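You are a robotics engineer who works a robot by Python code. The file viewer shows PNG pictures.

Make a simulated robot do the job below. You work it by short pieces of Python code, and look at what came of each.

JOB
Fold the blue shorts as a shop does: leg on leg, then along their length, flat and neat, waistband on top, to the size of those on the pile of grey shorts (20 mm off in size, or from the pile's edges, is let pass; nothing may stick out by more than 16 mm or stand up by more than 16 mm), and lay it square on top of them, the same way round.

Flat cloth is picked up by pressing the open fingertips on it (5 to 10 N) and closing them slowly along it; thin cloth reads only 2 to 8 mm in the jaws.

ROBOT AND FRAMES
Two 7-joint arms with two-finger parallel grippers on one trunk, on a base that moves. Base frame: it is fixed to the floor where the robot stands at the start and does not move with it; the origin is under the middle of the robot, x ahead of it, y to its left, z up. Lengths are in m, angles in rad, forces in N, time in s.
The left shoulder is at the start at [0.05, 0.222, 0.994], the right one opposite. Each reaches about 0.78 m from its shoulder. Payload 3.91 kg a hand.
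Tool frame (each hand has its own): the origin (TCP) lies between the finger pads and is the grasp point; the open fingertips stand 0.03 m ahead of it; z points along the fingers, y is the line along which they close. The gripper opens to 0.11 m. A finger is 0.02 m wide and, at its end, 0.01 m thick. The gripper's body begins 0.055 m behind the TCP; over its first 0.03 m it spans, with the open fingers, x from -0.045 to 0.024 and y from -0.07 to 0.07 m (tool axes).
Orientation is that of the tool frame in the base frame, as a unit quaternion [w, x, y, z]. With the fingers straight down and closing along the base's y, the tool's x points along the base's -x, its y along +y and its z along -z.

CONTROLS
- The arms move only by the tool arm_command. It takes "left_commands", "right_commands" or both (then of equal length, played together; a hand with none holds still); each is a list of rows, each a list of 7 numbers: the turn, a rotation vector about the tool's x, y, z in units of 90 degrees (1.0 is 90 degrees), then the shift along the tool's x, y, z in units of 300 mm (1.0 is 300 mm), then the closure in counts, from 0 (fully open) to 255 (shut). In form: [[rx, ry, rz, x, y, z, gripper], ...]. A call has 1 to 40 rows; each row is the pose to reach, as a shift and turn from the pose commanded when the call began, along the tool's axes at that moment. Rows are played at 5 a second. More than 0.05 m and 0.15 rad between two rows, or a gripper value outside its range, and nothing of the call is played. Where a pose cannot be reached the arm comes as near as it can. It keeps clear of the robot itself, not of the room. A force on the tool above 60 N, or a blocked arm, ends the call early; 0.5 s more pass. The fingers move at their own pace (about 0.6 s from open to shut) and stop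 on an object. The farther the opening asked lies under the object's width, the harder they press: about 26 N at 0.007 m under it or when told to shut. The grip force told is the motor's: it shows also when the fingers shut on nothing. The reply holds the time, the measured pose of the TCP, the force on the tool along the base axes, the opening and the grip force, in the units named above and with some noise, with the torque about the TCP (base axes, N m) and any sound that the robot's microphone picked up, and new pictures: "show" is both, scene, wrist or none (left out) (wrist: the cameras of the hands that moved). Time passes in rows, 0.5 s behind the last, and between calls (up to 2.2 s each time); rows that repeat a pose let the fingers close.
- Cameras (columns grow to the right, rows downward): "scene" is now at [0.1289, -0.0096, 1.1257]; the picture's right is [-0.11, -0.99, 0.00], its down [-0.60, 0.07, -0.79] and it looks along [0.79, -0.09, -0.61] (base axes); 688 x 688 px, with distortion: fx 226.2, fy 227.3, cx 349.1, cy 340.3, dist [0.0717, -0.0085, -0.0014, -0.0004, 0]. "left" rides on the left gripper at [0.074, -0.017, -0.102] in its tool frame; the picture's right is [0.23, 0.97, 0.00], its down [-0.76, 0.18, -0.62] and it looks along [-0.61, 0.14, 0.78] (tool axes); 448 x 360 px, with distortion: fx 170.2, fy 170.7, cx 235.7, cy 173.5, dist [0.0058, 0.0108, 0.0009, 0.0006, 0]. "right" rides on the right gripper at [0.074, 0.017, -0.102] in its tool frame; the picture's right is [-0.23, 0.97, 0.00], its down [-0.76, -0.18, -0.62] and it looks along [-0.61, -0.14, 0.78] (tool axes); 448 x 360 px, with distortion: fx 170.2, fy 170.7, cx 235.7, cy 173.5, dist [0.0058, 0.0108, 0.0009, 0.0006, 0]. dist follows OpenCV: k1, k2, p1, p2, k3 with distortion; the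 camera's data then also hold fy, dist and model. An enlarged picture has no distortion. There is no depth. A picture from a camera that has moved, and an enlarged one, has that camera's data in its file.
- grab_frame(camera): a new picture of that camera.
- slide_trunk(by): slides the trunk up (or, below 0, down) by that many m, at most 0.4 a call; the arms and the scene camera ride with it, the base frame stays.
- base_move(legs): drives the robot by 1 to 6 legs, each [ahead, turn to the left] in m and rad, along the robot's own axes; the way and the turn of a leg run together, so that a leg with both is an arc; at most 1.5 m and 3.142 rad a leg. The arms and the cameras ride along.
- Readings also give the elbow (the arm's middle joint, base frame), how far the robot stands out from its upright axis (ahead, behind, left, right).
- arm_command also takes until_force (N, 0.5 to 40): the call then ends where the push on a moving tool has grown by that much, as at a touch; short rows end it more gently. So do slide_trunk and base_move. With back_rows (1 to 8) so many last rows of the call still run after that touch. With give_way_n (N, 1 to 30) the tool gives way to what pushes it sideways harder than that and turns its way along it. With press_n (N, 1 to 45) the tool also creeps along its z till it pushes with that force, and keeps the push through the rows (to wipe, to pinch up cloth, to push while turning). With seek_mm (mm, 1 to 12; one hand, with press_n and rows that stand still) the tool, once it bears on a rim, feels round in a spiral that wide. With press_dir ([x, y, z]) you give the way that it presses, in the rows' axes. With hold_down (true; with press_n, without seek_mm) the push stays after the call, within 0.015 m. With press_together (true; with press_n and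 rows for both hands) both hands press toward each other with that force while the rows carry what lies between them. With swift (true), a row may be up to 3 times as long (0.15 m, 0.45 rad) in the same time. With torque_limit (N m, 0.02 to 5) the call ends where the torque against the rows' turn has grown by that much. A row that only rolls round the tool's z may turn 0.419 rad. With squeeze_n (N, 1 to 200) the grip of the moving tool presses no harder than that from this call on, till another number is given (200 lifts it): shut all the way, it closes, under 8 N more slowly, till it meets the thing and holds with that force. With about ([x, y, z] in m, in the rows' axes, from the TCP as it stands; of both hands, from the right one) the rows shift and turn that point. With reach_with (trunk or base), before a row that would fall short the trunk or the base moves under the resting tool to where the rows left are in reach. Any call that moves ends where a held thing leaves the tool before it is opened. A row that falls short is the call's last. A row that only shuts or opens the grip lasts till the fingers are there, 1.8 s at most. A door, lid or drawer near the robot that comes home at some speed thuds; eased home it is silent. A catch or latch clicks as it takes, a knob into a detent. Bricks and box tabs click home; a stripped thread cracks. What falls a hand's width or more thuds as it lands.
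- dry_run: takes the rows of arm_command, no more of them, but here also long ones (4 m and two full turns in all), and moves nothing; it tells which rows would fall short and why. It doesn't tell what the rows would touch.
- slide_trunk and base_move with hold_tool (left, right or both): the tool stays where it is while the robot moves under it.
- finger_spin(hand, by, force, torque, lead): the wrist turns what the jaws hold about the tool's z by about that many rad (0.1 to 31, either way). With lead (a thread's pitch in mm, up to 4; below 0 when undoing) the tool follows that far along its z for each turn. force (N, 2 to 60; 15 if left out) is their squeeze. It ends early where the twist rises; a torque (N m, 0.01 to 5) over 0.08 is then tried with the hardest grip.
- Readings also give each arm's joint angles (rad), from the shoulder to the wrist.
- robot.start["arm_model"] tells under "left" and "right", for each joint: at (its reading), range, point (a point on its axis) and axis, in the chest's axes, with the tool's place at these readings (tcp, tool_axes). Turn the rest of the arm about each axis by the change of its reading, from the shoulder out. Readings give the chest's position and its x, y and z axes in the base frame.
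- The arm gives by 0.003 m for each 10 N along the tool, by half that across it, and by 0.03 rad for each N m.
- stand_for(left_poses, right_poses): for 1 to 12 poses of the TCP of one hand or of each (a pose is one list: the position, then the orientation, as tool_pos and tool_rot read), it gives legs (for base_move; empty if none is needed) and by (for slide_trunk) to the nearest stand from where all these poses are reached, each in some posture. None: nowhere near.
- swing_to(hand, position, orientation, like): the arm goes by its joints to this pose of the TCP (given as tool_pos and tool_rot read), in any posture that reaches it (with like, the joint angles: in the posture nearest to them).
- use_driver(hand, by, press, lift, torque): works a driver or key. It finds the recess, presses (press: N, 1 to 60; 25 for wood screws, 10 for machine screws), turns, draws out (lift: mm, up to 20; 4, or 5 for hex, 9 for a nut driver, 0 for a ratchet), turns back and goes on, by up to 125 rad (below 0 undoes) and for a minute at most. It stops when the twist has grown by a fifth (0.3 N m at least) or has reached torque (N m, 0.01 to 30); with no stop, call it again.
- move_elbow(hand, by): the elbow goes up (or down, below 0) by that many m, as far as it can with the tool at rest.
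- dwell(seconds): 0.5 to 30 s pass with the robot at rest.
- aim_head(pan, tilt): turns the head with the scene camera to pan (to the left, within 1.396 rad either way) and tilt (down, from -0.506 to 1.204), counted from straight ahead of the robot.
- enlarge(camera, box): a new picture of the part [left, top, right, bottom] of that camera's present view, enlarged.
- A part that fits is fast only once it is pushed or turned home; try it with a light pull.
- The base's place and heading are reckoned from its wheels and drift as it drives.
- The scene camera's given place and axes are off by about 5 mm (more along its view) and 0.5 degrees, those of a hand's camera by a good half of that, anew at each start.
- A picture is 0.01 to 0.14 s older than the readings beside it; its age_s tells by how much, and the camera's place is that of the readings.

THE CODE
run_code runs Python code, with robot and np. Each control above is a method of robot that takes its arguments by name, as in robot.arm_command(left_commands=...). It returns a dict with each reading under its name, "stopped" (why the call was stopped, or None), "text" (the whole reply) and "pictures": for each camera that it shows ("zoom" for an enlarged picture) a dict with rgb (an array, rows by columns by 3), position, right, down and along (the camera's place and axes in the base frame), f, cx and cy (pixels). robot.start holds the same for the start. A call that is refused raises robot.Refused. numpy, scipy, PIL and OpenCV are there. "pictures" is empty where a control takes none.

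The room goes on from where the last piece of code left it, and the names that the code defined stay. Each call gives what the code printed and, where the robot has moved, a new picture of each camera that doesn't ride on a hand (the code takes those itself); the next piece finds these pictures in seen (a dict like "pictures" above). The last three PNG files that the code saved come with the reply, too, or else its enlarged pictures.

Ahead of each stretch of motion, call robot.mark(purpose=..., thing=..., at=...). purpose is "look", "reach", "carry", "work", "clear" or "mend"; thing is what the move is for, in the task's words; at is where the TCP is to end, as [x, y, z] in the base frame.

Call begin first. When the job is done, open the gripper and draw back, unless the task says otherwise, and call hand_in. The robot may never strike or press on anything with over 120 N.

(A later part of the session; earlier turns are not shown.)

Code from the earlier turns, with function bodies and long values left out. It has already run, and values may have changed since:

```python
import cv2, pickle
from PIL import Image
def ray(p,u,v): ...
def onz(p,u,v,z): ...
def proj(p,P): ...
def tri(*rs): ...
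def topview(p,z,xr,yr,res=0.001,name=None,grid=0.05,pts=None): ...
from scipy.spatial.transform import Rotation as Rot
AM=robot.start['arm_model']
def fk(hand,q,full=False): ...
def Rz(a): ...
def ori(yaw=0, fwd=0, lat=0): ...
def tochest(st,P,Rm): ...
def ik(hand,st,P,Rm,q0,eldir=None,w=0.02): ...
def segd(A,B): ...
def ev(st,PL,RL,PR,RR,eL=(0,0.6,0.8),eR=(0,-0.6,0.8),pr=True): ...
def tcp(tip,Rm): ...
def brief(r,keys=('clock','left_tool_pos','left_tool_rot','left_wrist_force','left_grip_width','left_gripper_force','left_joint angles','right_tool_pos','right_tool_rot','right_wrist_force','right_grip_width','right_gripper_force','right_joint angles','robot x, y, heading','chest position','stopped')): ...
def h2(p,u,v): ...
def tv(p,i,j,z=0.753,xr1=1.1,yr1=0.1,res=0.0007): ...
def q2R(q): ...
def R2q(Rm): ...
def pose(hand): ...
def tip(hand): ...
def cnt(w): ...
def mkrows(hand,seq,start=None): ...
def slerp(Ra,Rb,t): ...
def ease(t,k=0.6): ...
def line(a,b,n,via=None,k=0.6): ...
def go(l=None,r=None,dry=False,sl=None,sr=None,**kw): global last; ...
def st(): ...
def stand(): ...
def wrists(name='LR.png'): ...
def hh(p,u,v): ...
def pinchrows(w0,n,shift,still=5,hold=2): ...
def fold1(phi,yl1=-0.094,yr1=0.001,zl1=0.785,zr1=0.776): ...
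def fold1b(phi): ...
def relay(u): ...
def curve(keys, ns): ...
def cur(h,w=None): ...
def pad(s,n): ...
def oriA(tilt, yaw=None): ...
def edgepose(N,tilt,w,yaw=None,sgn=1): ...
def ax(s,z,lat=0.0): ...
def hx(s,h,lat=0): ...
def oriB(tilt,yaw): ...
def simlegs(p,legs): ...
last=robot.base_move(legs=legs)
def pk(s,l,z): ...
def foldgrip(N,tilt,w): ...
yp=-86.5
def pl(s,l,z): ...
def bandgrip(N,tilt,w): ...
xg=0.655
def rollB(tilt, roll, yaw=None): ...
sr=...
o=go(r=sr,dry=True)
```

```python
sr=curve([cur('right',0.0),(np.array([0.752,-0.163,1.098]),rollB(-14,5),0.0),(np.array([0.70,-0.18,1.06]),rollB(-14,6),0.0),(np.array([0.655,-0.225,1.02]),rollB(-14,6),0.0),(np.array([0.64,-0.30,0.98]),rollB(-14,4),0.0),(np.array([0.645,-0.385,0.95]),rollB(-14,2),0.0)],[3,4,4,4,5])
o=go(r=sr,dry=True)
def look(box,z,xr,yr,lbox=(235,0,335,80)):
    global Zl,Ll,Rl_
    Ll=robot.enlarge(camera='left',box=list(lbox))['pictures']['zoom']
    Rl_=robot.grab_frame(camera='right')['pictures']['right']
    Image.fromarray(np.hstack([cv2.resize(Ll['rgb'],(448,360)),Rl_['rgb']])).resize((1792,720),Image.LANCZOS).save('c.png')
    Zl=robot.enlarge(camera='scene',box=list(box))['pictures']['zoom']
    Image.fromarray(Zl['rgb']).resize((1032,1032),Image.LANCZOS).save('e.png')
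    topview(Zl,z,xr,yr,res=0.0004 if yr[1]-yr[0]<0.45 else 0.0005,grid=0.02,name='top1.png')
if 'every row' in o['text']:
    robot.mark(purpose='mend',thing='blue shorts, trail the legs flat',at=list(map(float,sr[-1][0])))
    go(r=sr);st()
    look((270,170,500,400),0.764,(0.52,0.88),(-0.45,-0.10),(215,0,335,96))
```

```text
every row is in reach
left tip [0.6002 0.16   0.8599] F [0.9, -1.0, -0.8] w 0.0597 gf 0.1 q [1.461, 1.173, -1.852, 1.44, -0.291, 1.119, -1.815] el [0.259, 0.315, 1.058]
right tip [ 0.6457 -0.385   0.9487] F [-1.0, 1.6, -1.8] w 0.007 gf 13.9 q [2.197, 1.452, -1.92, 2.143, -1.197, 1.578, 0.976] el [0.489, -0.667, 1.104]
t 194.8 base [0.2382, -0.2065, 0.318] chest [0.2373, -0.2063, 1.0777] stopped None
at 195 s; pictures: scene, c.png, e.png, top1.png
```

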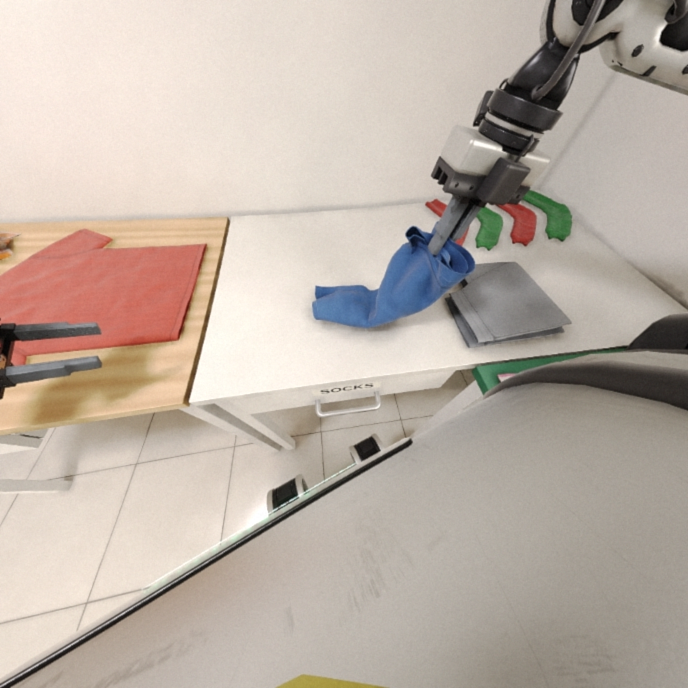

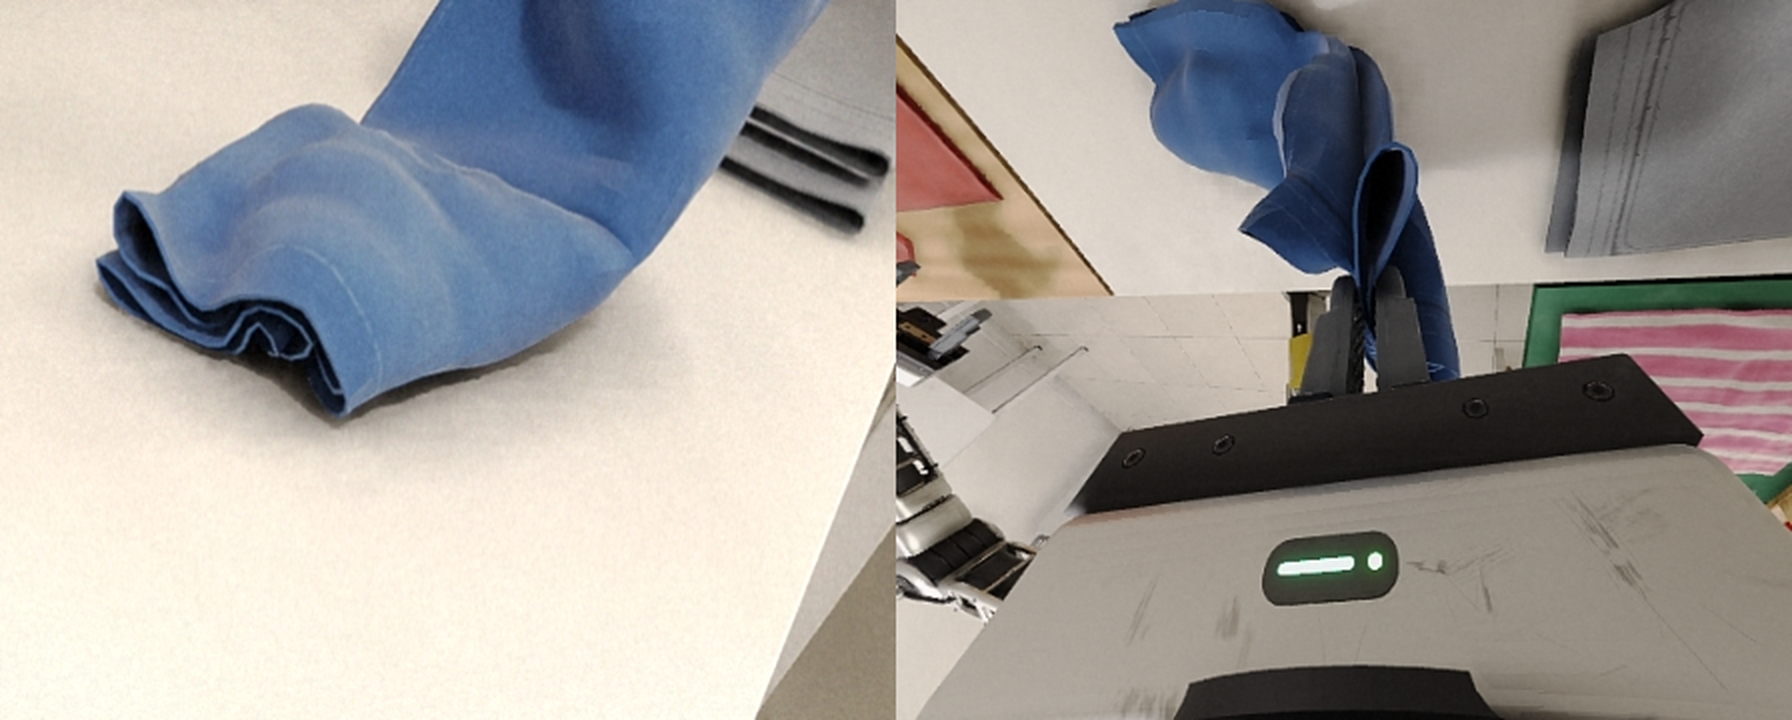

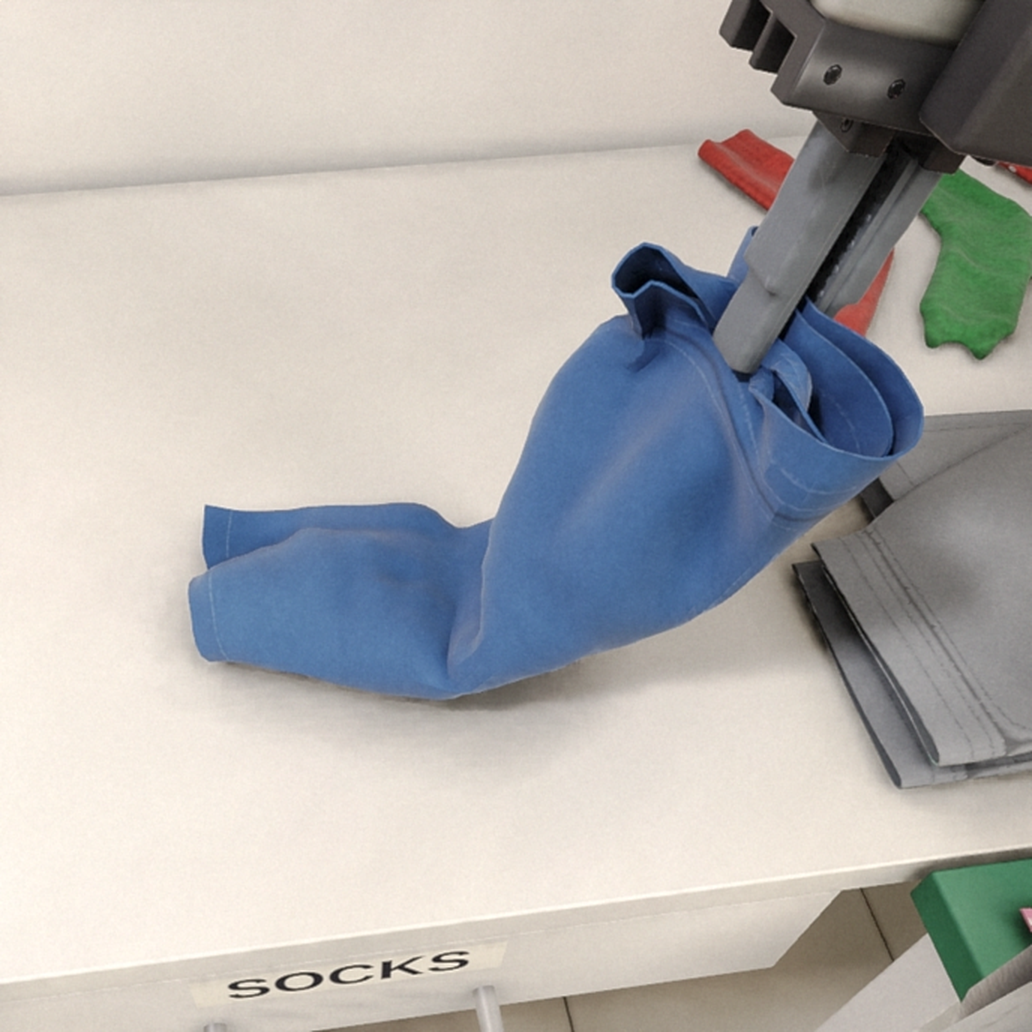

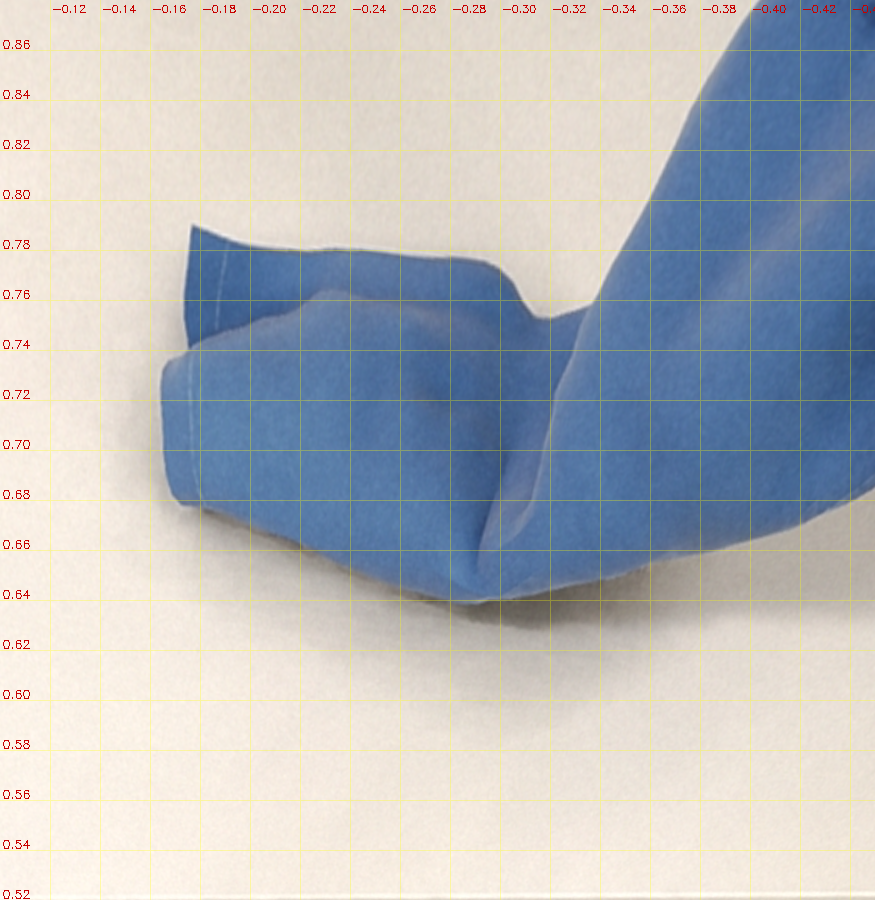

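```python
r = robot.grab_frame(camera='scene')
print(r['text'])
from PIL import Image
Image.fromarray(r['pictures']['scene']['rgb']).resize((1032,1032)).save('a.png')
z = robot.enlarge(camera='scene', box=[250,150,600,420])
Image.fromarray(z['pictures']['zoom']['rgb']).save('b.png')
r2 = robot.grab_frame(camera='right')
Image.fromarray(r2['pictures']['right']['rgb']).resize((896,720)).save('c.png')
```

```text
taken
at 195 s; pictures: a.png, b.png, c.png
```

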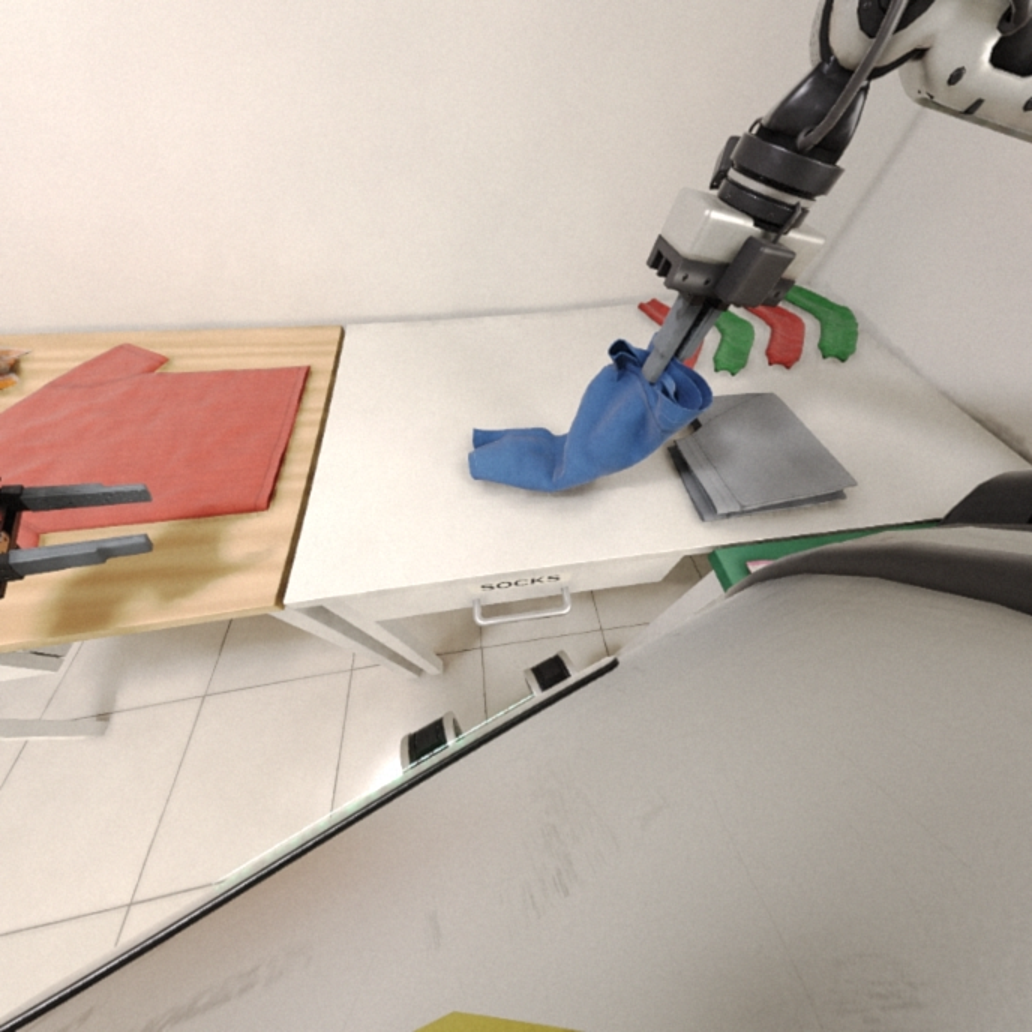

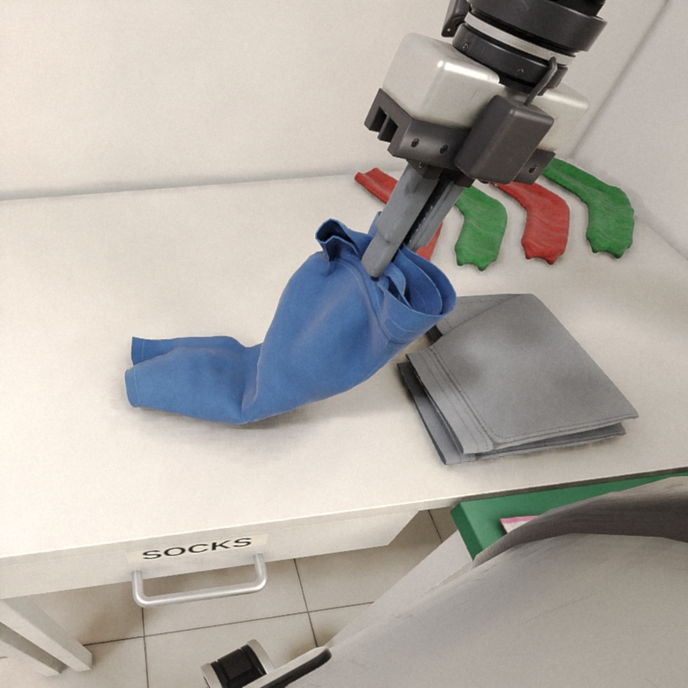

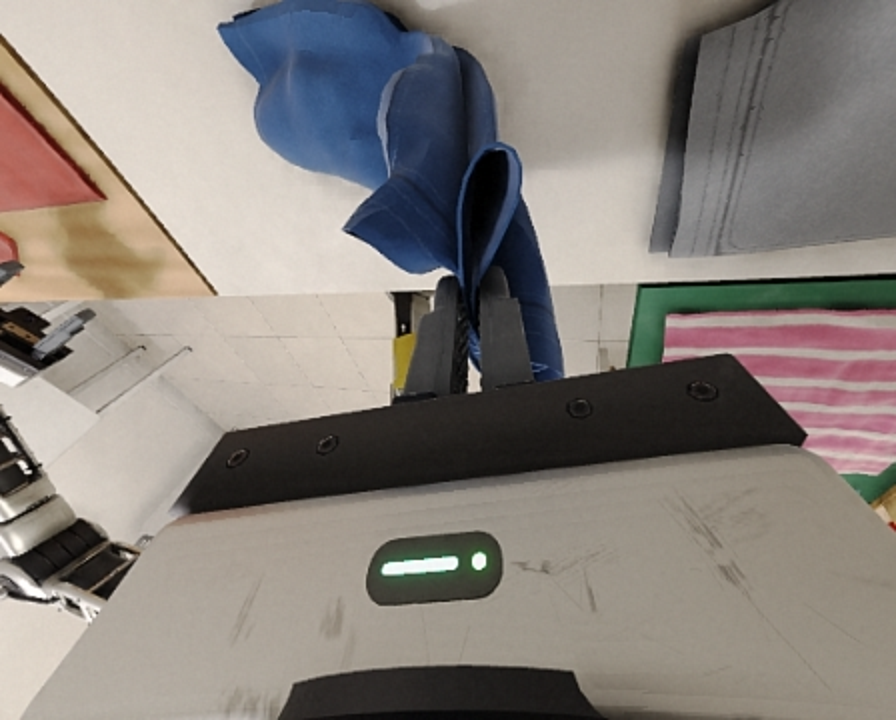

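```python
st()
z = robot.enlarge(camera='scene', box=[300,210,490,345])
Image.fromarray(z['pictures']['zoom']['rgb']).resize((1032,1032),Image.LANCZOS).save('a.png')
Ll=robot.enlarge(camera='left',box=[215,0,335,96])['pictures']['zoom']
Image.fromarray(Ll['rgb']).resize((1120,900),Image.LANCZOS).save('b.png')
Rr=robot.enlarge(camera='right',box=[90,0,310,180])['pictures']['zoom']
Image.fromarray(Rr['rgb']).resize((1120,900),Image.LANCZOS).save('c.png')
```

```text
left tip [0.6002 0.16   0.8599] F [0.9, -1.0, -0.8] w 0.0597 gf 0.1 q [1.461, 1.173, -1.852, 1.44, -0.291, 1.119, -1.815] el [0.259, 0.315, 1.058]
right tip [ 0.6457 -0.385   0.9487] F [-1.0, 1.6, -1.8] w 0.007 gf 13.9 q [2.197, 1.452, -1.92, 2.143, -1.197, 1.578, 0.976] el [0.489, -0.667, 1.104]
t 194.8 base [0.2382, -0.2065, 0.318] chest [0.2373, -0.2063, 1.0777] stopped None
at 195 s; pictures: a.png, b.png, c.png
```

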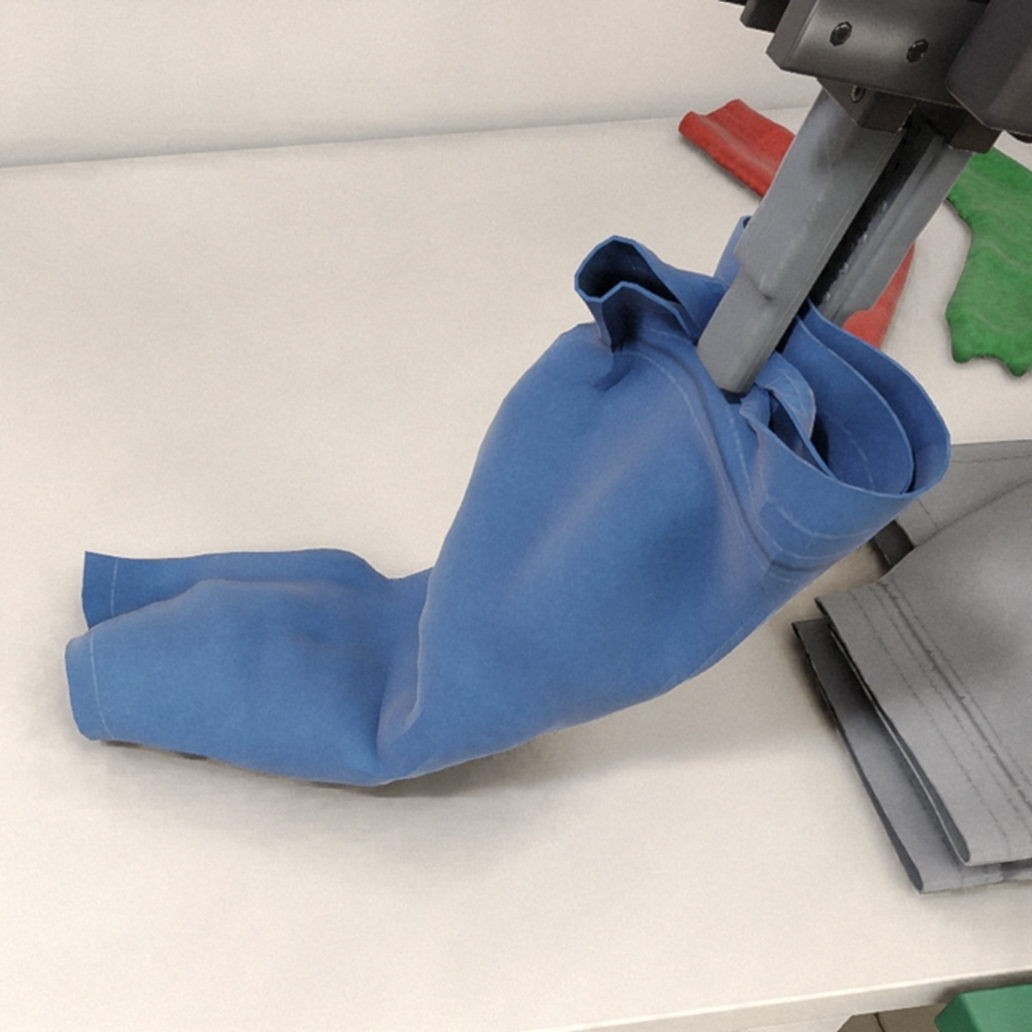

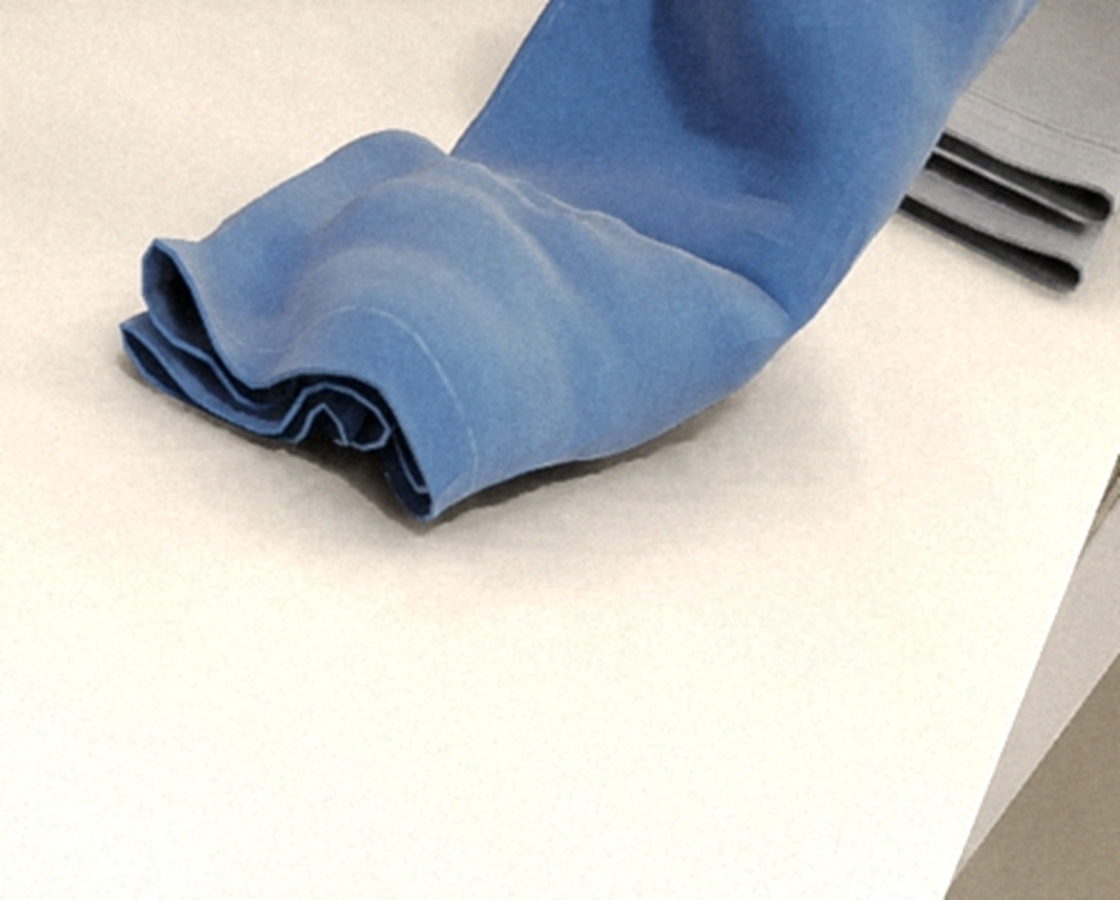

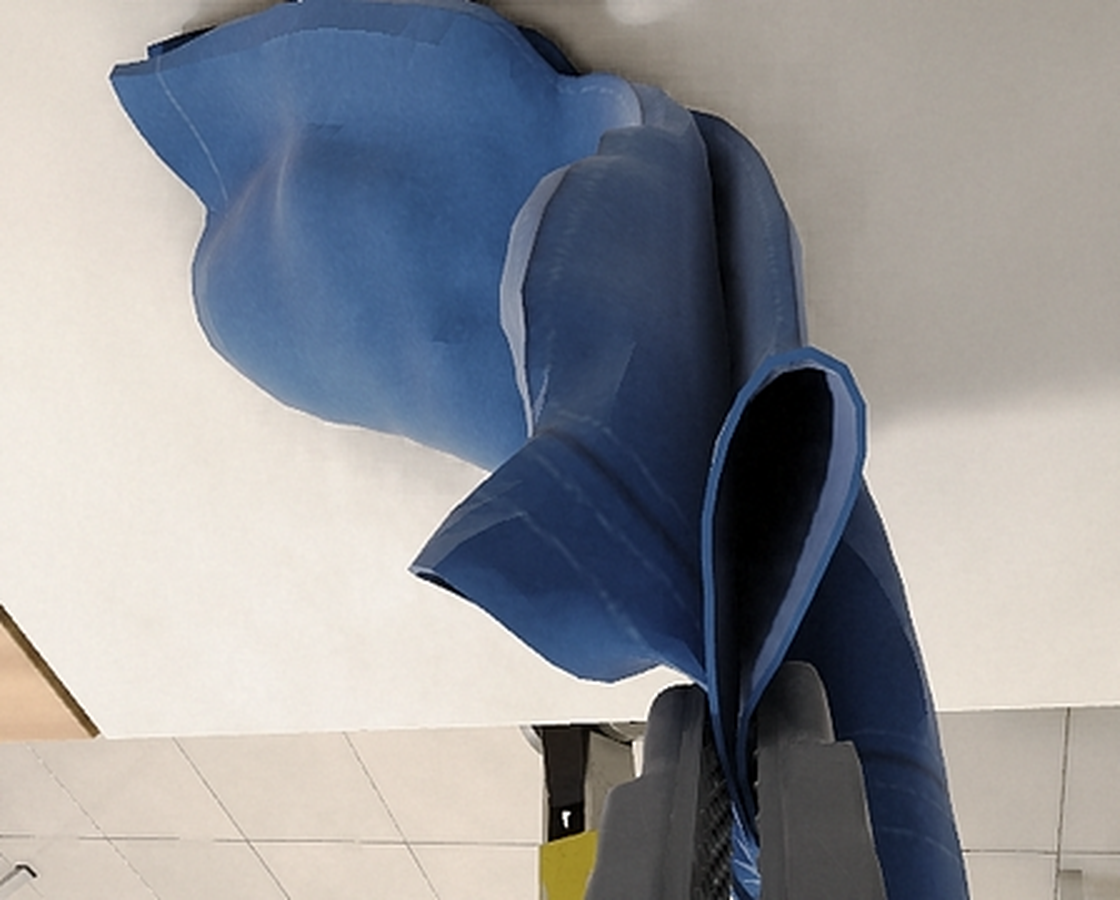

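```python
Zs=z['pictures']['zoom']
ks=688/1032;kl=448/1120
up=tri(ray(Zs,85*ks,552*ks),ray(Ll,155*kl,240*kl),ray(Rr,112*kl,70*kl));print('upper outer corner',up)
lo=tri(ray(Ll,123*kl,328*kl),ray(Rr,150*kl,46*kl));print('lower outer corner',lo)
print('valley',tri(ray(Ll,255*kl,388*kl),ray(Rr,206*kl,208*kl)))
print('upper inner corner',tri(ray(Zs,85*ks,738*ks),ray(Ll,432*kl,515*kl)))
print('hump',tri(ray(Zs,68*ks,650*ks),ray(Ll,345*kl,372*kl)))
a=robot.enlarge(camera='left',box=[220,15,275,60])['pictures']['zoom']
Image.fromarray(a['rgb']).resize((1120,900),Image.LANCZOS).save('b.png')
print(a['rgb'].shape)
b=robot.enlarge(camera='right',box=[100,0,210,88])['pictures']['zoom']
Image.fromarray(b['rgb']).resize((1120,900),Image.LANCZOS).save('c.png')
```

```text
upper outer corner (array([ 0.7676, -0.1801,  0.7856]), [0.0021, 0.003, 0.0028])
lower outer corner (array([ 0.7731, -0.1822,  0.7658]), [0.0022, 0.0022])
valley (array([ 0.7345, -0.179 ,  0.7696]), [0.0016, 0.0016])
upper inner corner (array([ 0.6798, -0.1708,  0.7658]), [0.0016, 0.0016])
hump (array([ 0.7102, -0.168 ,  0.7864]), [0.0012, 0.0012])
(358, 448, 3)
at 195 s; pictures: b.png, c.png
```

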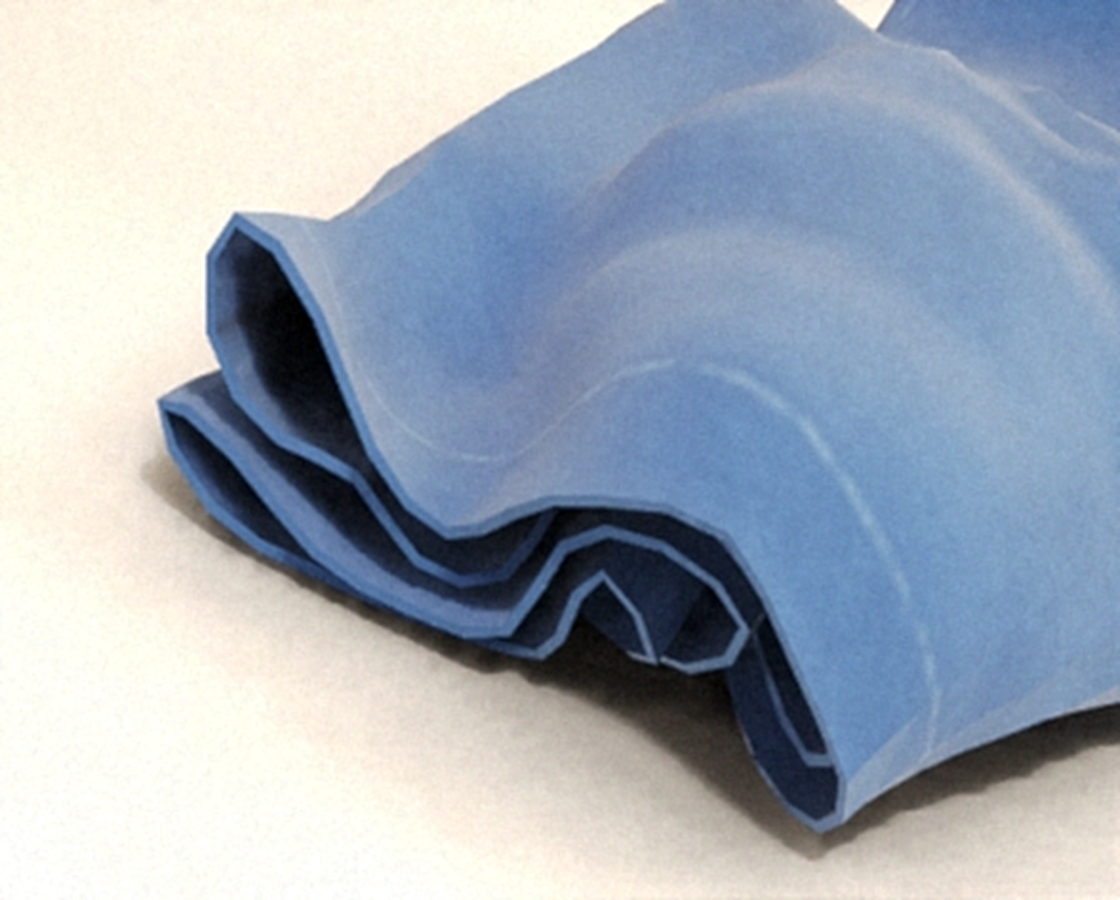

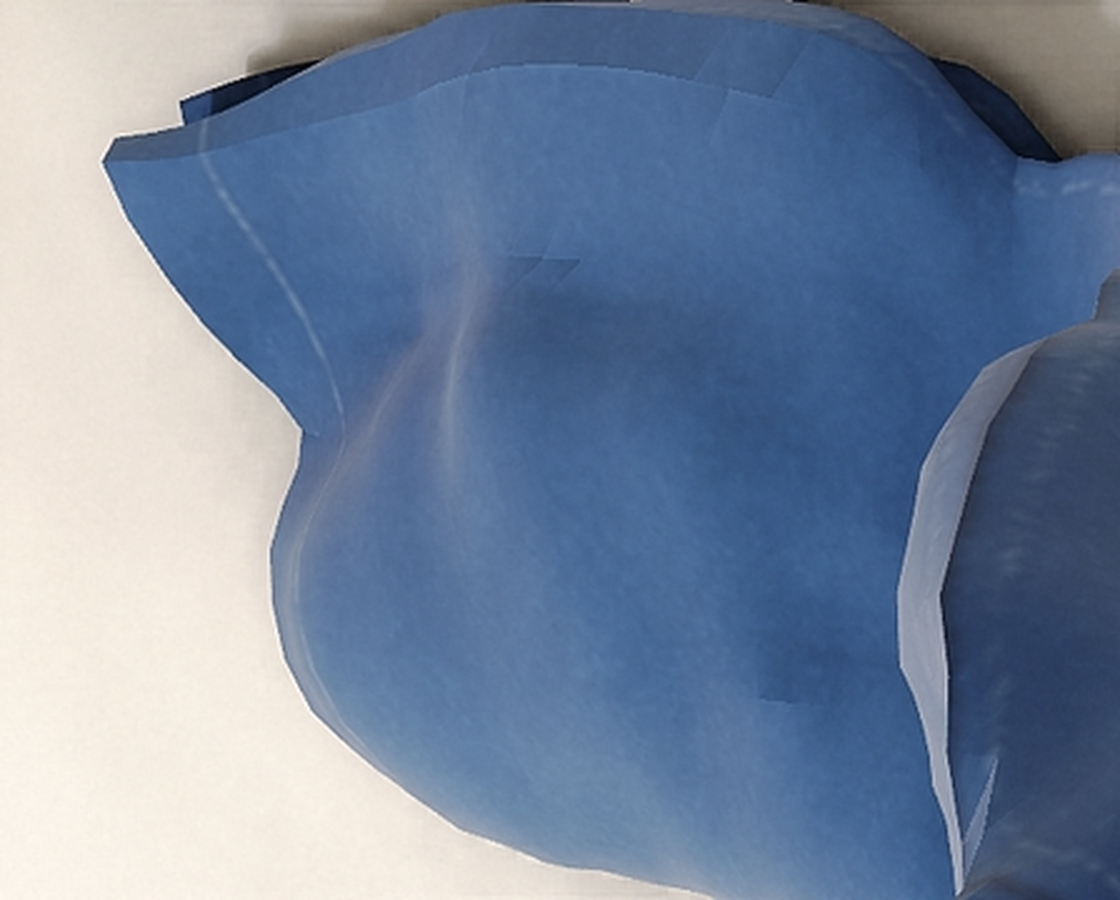

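```python
for uv,zz in(((200,125),0.785),((330,60),0.78),((470,12),0.78),((320,62),0.766),((460,350),0.77),((400,400),0.77)):
    print(uv,onz(b,uv[0]*kl,uv[1]*kl,zz).round(3))
ql=np.array(last['left_joint angles']);qr=np.array(last['right_joint angles'])
s0=stand();print(s0)
_,_,W=ik('left',s0,*pose('left'),ql);print(W.round(3))
yb=yp+90
KL=[((0.765,-0.205,0.762),oriA(-8,0)),((0.745,-0.205,0.762),oriA(-20,0)),(pl(0.075,0.55,0.97),oriA(-5,yb)),(pl(0.075,0.68,0.87),oriA(-25,yb)),(pl(0.075,0.746,0.775),oriA(-35,yb))]
KR=[cur('right')[:2],(pl(0.381,0.58,0.89),oriB(-35,yp)),(pl(0.381,0.614,0.785),oriB(-45,yp))]
for hd in(-5,-15,-25,-35):
  for cz in(1.078,1.0):
    s=(0.2373,-0.2063,np.radians(hd),cz);print('heading',hd,'cz',cz)
    q=ql.copy()
    for t,Rm in KL:
        q,e,W=ik('left',s,tcp(t,Rm),Rm,q,(0,0.6,0.8),0.005);print('  L err %.3f d %.3f'%(e,np.linalg.norm(W[2]-W[0])),q.round(2))
    q=qr.copy()
    for t,Rm in KR:
        q,e,W=ik('right',s,tcp(t,Rm),Rm,q,(0,-0.6,0.8),0.005);print('  R err %.3f d %.3f'%(e,np.linalg.norm(W[2]-W[0])),q.round(2))
print(AM['left']['range'],AM['right']['range'])
print(last['text'])
```

```text
(200, 125) [ 0.765 -0.199  0.785]
(330, 60) [ 0.768 -0.22   0.78 ]
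(470, 12) [ 0.768 -0.243  0.78 ]
(320, 62) [ 0.77  -0.208  0.766]
(460, 350) [ 0.737 -0.214  0.77 ]
(400, 400) [ 0.733 -0.2    0.77 ]
(0.2373, -0.2063, np.float64(0.31393944859527223), 1.0777)
[[0.216 0.02  1.078]
 [0.259 0.315 1.058]
 [0.525 0.346 0.95 ]
 [0.59  0.185 0.872]]
heading -5 cz 1.078
  L err 0.000 d 0.544 [ 1.73 -0.04 -2.43  0.91 -0.72  1.16 -0.86]
  L err 0.000 d 0.568 [ 1.62 -0.1  -2.44  0.65 -0.58  1.42 -1.  ]
  L err 0.000 d 0.293 [ 2.77  0.71 -2.52  2.23 -0.79  1.21 -0.5 ]
  L err 0.000 d 0.471 [ 2.1   0.46 -2.52  1.41 -0.63  1.41 -0.97]
  L err 0.000 d 0.583 [ 1.5   0.15 -2.48  0.38 -0.56  1.8  -1.33]
  R err 0.000 d 0.397 [ 2.36  0.62 -2.35  1.79 -0.76  1.12  0.59]
  R err 0.000 d 0.344 [ 2.29  0.76 -2.52  2.02 -0.55  0.7   0.31]
  R err 0.000 d 0.407 [ 1.89  0.69 -2.52  1.74 -0.18  0.6  -0.26]
heading -5 cz 1.0
  L err 0.000 d 0.535 [ 1.9  -0.01 -2.4   0.98 -0.67  1.26 -0.85]
  L err 0.000 d 0.558 [ 1.81 -0.07 -2.42  0.77 -0.52  1.5  -0.96]
  L err 0.000 d 0.331 [ 2.92  0.67 -2.47  2.08 -0.6   1.42 -0.6 ]
  L err 0.000 d 0.476 [ 2.25  0.45 -2.52  1.38 -0.56  1.56 -0.98]
  L err 0.000 d 0.571 [ 1.73  0.21 -2.51  0.6  -0.51  1.84 -1.26]
  R err 0.000 d 0.420 [ 2.47  0.61 -2.28  1.68 -0.66  1.32  0.57]
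  R err 0.000 d 0.351 [ 2.51  0.75 -2.52  1.99 -0.4   0.87  0.33]
  R err 0.000 d 0.388 [ 2.11  0.74 -2.52  1.83 -0.24  0.7  -0.08]
heading -15 cz 1.078
  L err 0.000 d 0.505 [ 1.84  0.22 -2.5   1.21 -0.77  1.03 -0.75]
  L err 0.000 d 0.529 [ 1.76  0.18 -2.48  1.03 -0.6   1.24 -0.89]
  L err 0.000 d 0.258 [ 2.86  1.06 -2.52  2.37 -0.94  1.44 -0.27]
  L err 0.000 d 0.434 [ 2.18  0.79 -2.52  1.62 -0.81  1.42 -0.83]
  L err 0.000 d 0.546 [ 1.69  0.51 -2.51  0.89 -0.6   1.59 -1.21]
  R err 0.000 d 0.436 [ 2.23  0.4  -2.22  1.61 -0.71  1.16  0.5 ]
  R err 0.000 d 0.384 [ 2.2   0.49 -2.43  1.85 -0.33  0.73  0.13]
  R err 0.000 d 0.444 [ 1.82  0.42 -2.46  1.56 -0.08  0.7  -0.31]
heading -15 cz 1.0
  L err 0.000 d 0.495 [ 2.01  0.24 -2.48  1.27 -0.71  1.14 -0.75]
  L err 0.000 d 0.518 [ 1.94  0.21 -2.48  1.11 -0.54  1.34 -0.87]
  L err 0.000 d 0.300 [ 2.92  1.03 -2.34  2.21 -0.75  1.66 -0.3 ]
  L err 0.000 d 0.439 [ 2.35  0.77 -2.52  1.59 -0.72  1.59 -0.82]
  L err 0.000 d 0.534 [ 1.88  0.55 -2.52  0.99 -0.6   1.69 -1.14]
  R err 0.000 d 0.457 [ 2.34  0.39 -2.16  1.49 -0.62  1.35  0.48]
  R err 0.000 d 0.390 [ 2.39  0.49 -2.42  1.83 -0.22  0.89  0.16]
  R err 0.000 d 0.427 [ 2.05  0.43 -2.5   1.65 -0.    0.78 -0.25]
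heading -25 cz 1.078
  L err 0.000 d 0.466 [ 1.91  0.5  -2.52  1.44 -0.92  0.97 -0.61]
  L err 0.000 d 0.491 [ 1.85  0.47 -2.52  1.3  -0.69  1.14 -0.79]
  L err 0.004 d 0.233 [ 2.48  1.51 -1.95  2.46 -1.01  1.86 -0.03]
  L err 0.000 d 0.400 [ 2.29  1.17 -2.51  1.78 -1.01  1.54 -0.68]
  L err 0.000 d 0.514 [ 1.8   0.84 -2.52  1.15 -0.72  1.51 -1.12]
  R err 0.000 d 0.474 [ 2.14  0.17 -2.13  1.4  -0.67  1.22  0.41]
  R err 0.000 d 0.423 [ 2.11  0.27 -2.33  1.67 -0.27  0.82  0.06]
  R err 0.000 d 0.482 [ 1.76  0.18 -2.4   1.35 -0.05  0.82 -0.32]
heading -25 cz 1.0
  L err 0.000 d 0.456 [ 2.1   0.53 -2.52  1.5  -0.85  1.1  -0.62]
  L err 0.000 d 0.479 [ 2.03  0.5  -2.52  1.37 -0.65  1.26 -0.76]
  L err 0.000 d 0.273 [ 2.92  1.35 -2.16  2.31 -0.77  1.93 -0.03]
  L err 0.000 d 0.406 [ 2.5   1.15 -2.52  1.75 -0.9   1.72 -0.65]
  L err 0.000 d 0.501 [ 2.01  0.89 -2.52  1.23 -0.75  1.65 -1.03]
  R err 0.000 d 0.494 [ 2.24  0.15 -2.07  1.28 -0.59  1.4   0.39]
  R err 0.000 d 0.429 [ 2.28  0.28 -2.3   1.64 -0.17  0.97  0.09]
  R err 0.000 d 0.466 [ 1.97  0.2  -2.41  1.44  0.02  0.89 -0.26]
heading -35 cz 1.078
  L err 0.000 d 0.430 [ 1.98  0.83 -2.52  1.63 -1.13  1.   -0.47]
  L err 0.000 d 0.455 [ 1.92  0.79 -2.52  1.51 -0.87  1.12 -0.67]
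  L err 0.021 d 0.233 [ 1.62  1.81 -1.02  2.46 -0.92  1.96 -0.09]
  L err 0.000 d 0.371 [ 1.14  1.62 -1.19  1.91 -1.2   1.77 -0.57]
  L err 0.000 d 0.486 [ 1.55  1.29 -1.98  1.33 -1.09  1.65 -0.94]
  R err 0.000 d 0.512 [ 2.07 -0.07 -2.06  1.16 -0.64  1.3   0.3 ]
  R err 0.000 d 0.462 [ 2.05  0.04 -2.26  1.47 -0.21  0.92 -0.01]
  R err 0.000 d 0.520 [ 1.7  -0.07 -2.38  1.1  -0.02  0.97 -0.33]
heading -35 cz 1.0
  L err 0.000 d 0.419 [ 2.18  0.87 -2.52  1.69 -1.06  1.17 -0.47]
  L err 0.000 d 0.443 [ 2.12  0.83 -2.52  1.57 -0.84  1.27 -0.62]
  L err 0.045 d 0.240 [ 2.92  1.46 -2.04  2.44 -0.68  1.96  0.26]
  L err 0.000 d 0.378 [ 0.42  1.64 -0.24  1.88 -1.07  1.96 -0.5 ]
  L err 0.000 d 0.473 [ 1.21  1.36 -1.27  1.41 -1.22  1.96 -0.79]
  R err 0.000 d 0.530 [ 2.17 -0.09 -2.    1.02 -0.57  1.49  0.28]
  R err 0.000 d 0.467 [ 2.21  0.06 -2.23  1.44 -0.12  1.07  0.03]
  R err 0.000 d 0.505 [ 1.9  -0.05 -2.36  1.21  0.05  1.03 -0.27]
[[-1.15192, 2.96706], [-0.40143, 2.56563], [-2.56563, 2.56563], [0.03491, 2.51327], [-2.86234, 2.86234], [-2.00713, 2.00713], [-3.00197, 3.00197]] [[-1.15192, 2.96706], [-0.40143, 2.56563], [-2.56563, 2.56563], [0.03491, 2.51327], [-2.86234, 2.86234], [-2.00713, 2.00713], [-3.00197, 3.00197]]
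clock: 194.8
left_tool_pos: [0.5899, 0.1854, 0.8721]
left_tool_rot: [0.303, 0.695, -0.47, 0.452]
left_wrist_force: [0.9, -1.0, -0.8]
left_ft_torque: [-0.29, -0.03, -0.07]
left_grip_width: 0.0597
left_gripper_force: 0.1
left_joint angles: [1.461, 1.173, -1.852, 1.44, -0.291, 1.119, -1.815]
left_elbow: [0.259, 0.315, 1.058]
right_tool_pos: [0.647, -0.3921, 0.9778]
right_tool_rot: [-0.12, 0.992, 0.027, -0.019]
right_wrist_force: [-1.0, 1.6, -1.8]
right_ft_torque: [0.01, -0.27, 0.21]
right_grip_width: 0.007
right_gripper_force: 13.9
right_joint angles: [2.197, 1.452, -1.92, 2.143, -1.197, 1.578, 0.976]
right_elbow: [0.489, -0.667, 1.104]
right joints allow a turn about the tool's z of: [1.92, -3.84]
trunk travel left (down, up): [-0.319, 0.163]
robot x, y, heading: [0.2382, -0.2065, 0.318]
stands out: [0.51, 0.29, 0.55, 0.58]
chest position: [0.2373, -0.2063, 1.0777]
chest axes: [[0.9511, 0.3088, -0.0001], [-0.3088, 0.9511, -0.0001], [0.0001, 0.0001, 1.0]]
head pan, tilt: [-0.45, 1.0]
stops so far: 2
at 195 s; pictures: none, as the robot has not moved
```

```python
robot.mark(purpose='mend',thing='blue shorts: outer hem corner, to spread the rolled legs',at=[0.735,-0.045,0.872])
last=robot.base_move(legs=[[0,-0.52]],hold_tool='right');st()
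print(last['text'][:300])
last=robot.aim_head(pan=0.05,tilt=1.0)
Image.fromarray(last['pictures']['scene']['rgb']).resize((1032,1032)).save('a.png')
a,b=wrists('b.png')
```

```text
left tip [ 0.7328 -0.0637  0.8598] F [1.3, -0.8, 0.2] w 0.0597 gf 0.1 q [1.445, 1.175, -1.831, 1.442, -0.295, 1.119, -1.808] el [0.51, 0.239, 1.055]
right tip [ 0.648  -0.3808  0.9488] F [0.8, 1.5, -2.6] w 0.007 gf 14.1 q [1.979, 0.604, -1.845, 1.67, -1.038, 1.361, 0.723] el [0.446, -0.63, 1.174]
t 200.5 base [0.2405, -0.2043, -0.194] chest [0.2373, -0.2064, 1.0772] stopped None
clock: 200.5
left_tool_pos: [0.7361, -0.0365, 0.8719]
left_tool_rot: [-0.409, -0.556, 0.627, -0.361]
left_wrist_force: [1.3, -0.8, 0.2]
left_ft_torque: [-0.14, -0.19, -0.23]
left_grip_width: 0.0597
left_gripper_force: 0.1
left_joint angles: [1.445, 1.175, -1.831, 1.442, -0.295, 1.119, -1.808]
left_e
at 202 s; pictures: scene, a.png, b.png
```

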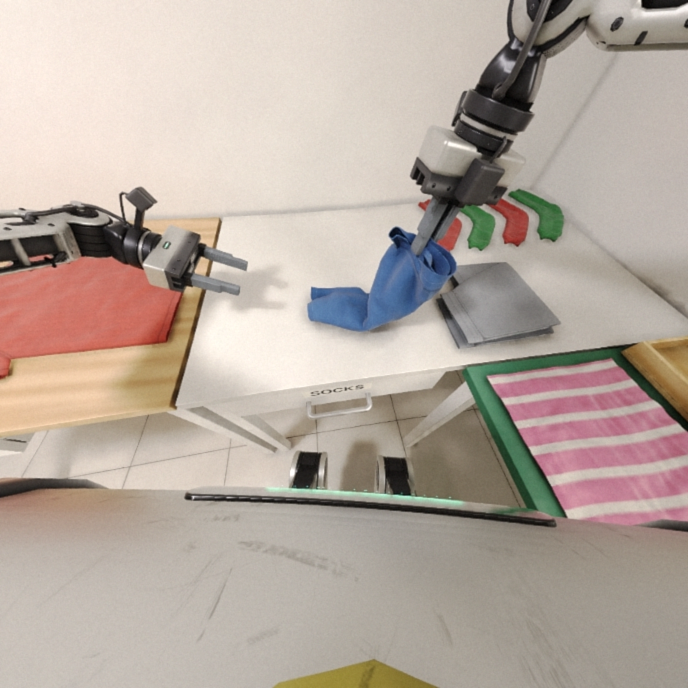

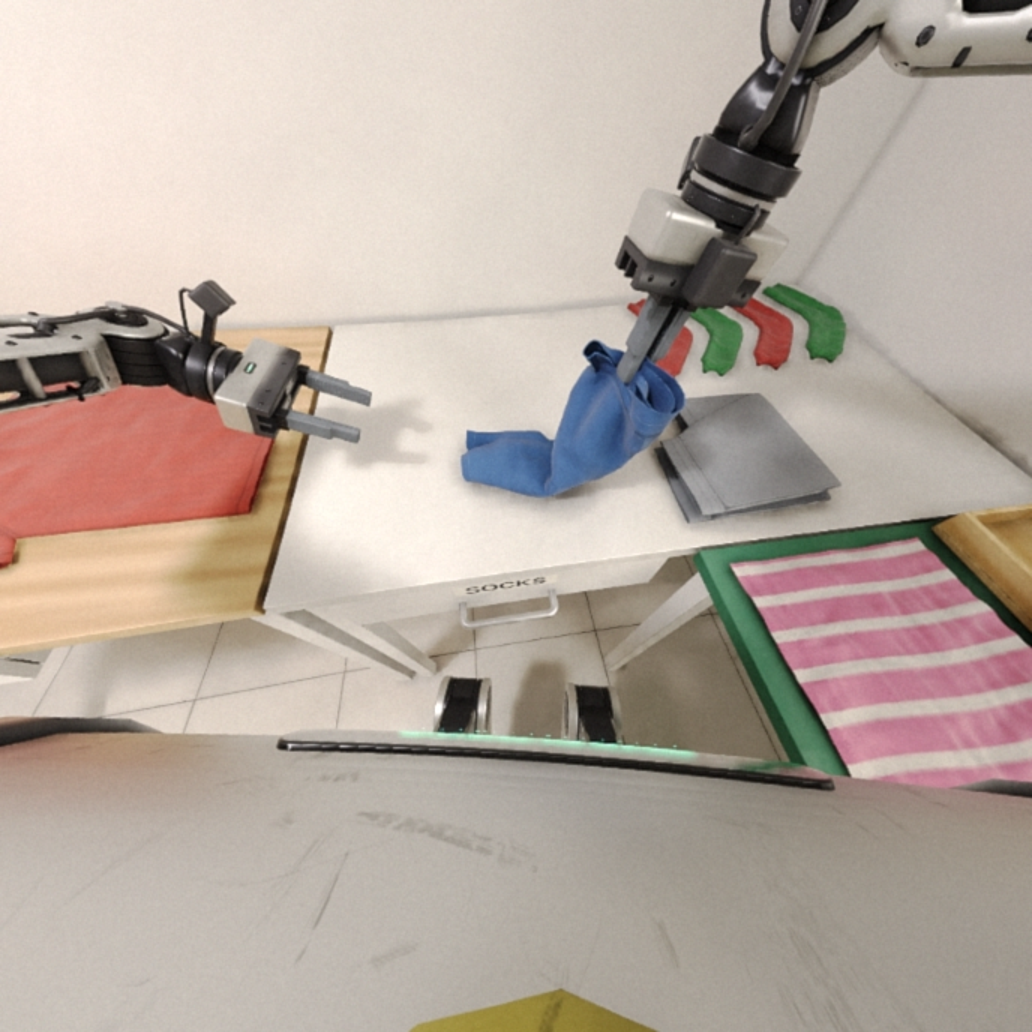

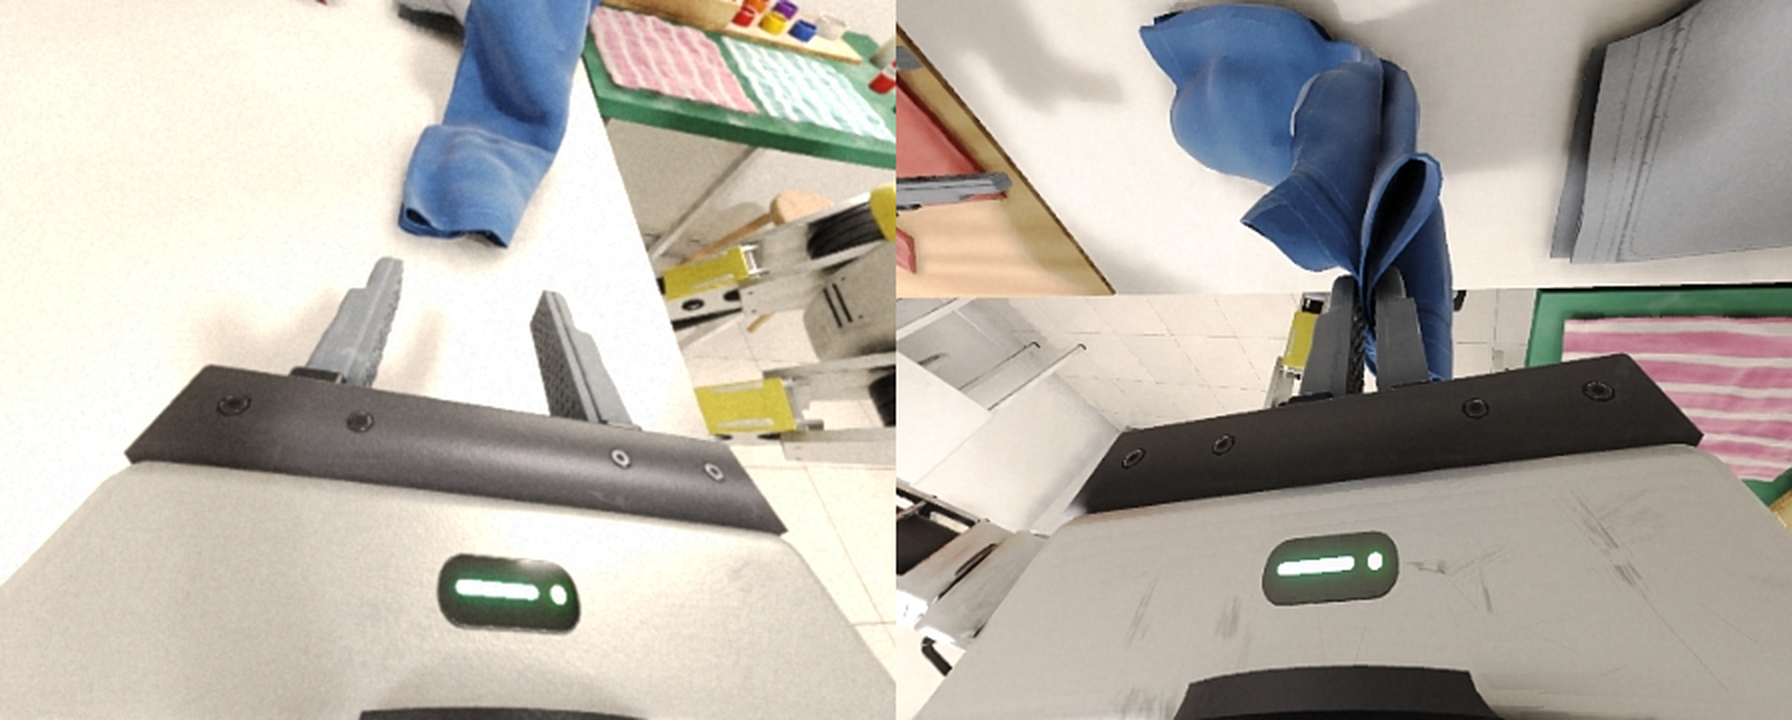

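```python
La=robot.enlarge(camera='left',box=[185,50,285,130])['pictures']['zoom']
Image.fromarray(La['rgb']).resize((1120,895),Image.LANCZOS).save('b.png')
Ra=robot.enlarge(camera='right',box=[100,0,210,88])['pictures']['zoom']
Image.fromarray(Ra['rgb']).resize((1120,895),Image.LANCZOS).save('c.png')
Za=robot.enlarge(camera='scene',box=[290,250,410,350])['pictures']['zoom']
Image.fromarray(Za['rgb']).resize((1032,1032),Image.LANCZOS).save('a.png')
```

```text
at 202 s; pictures: b.png, c.png, a.png
```

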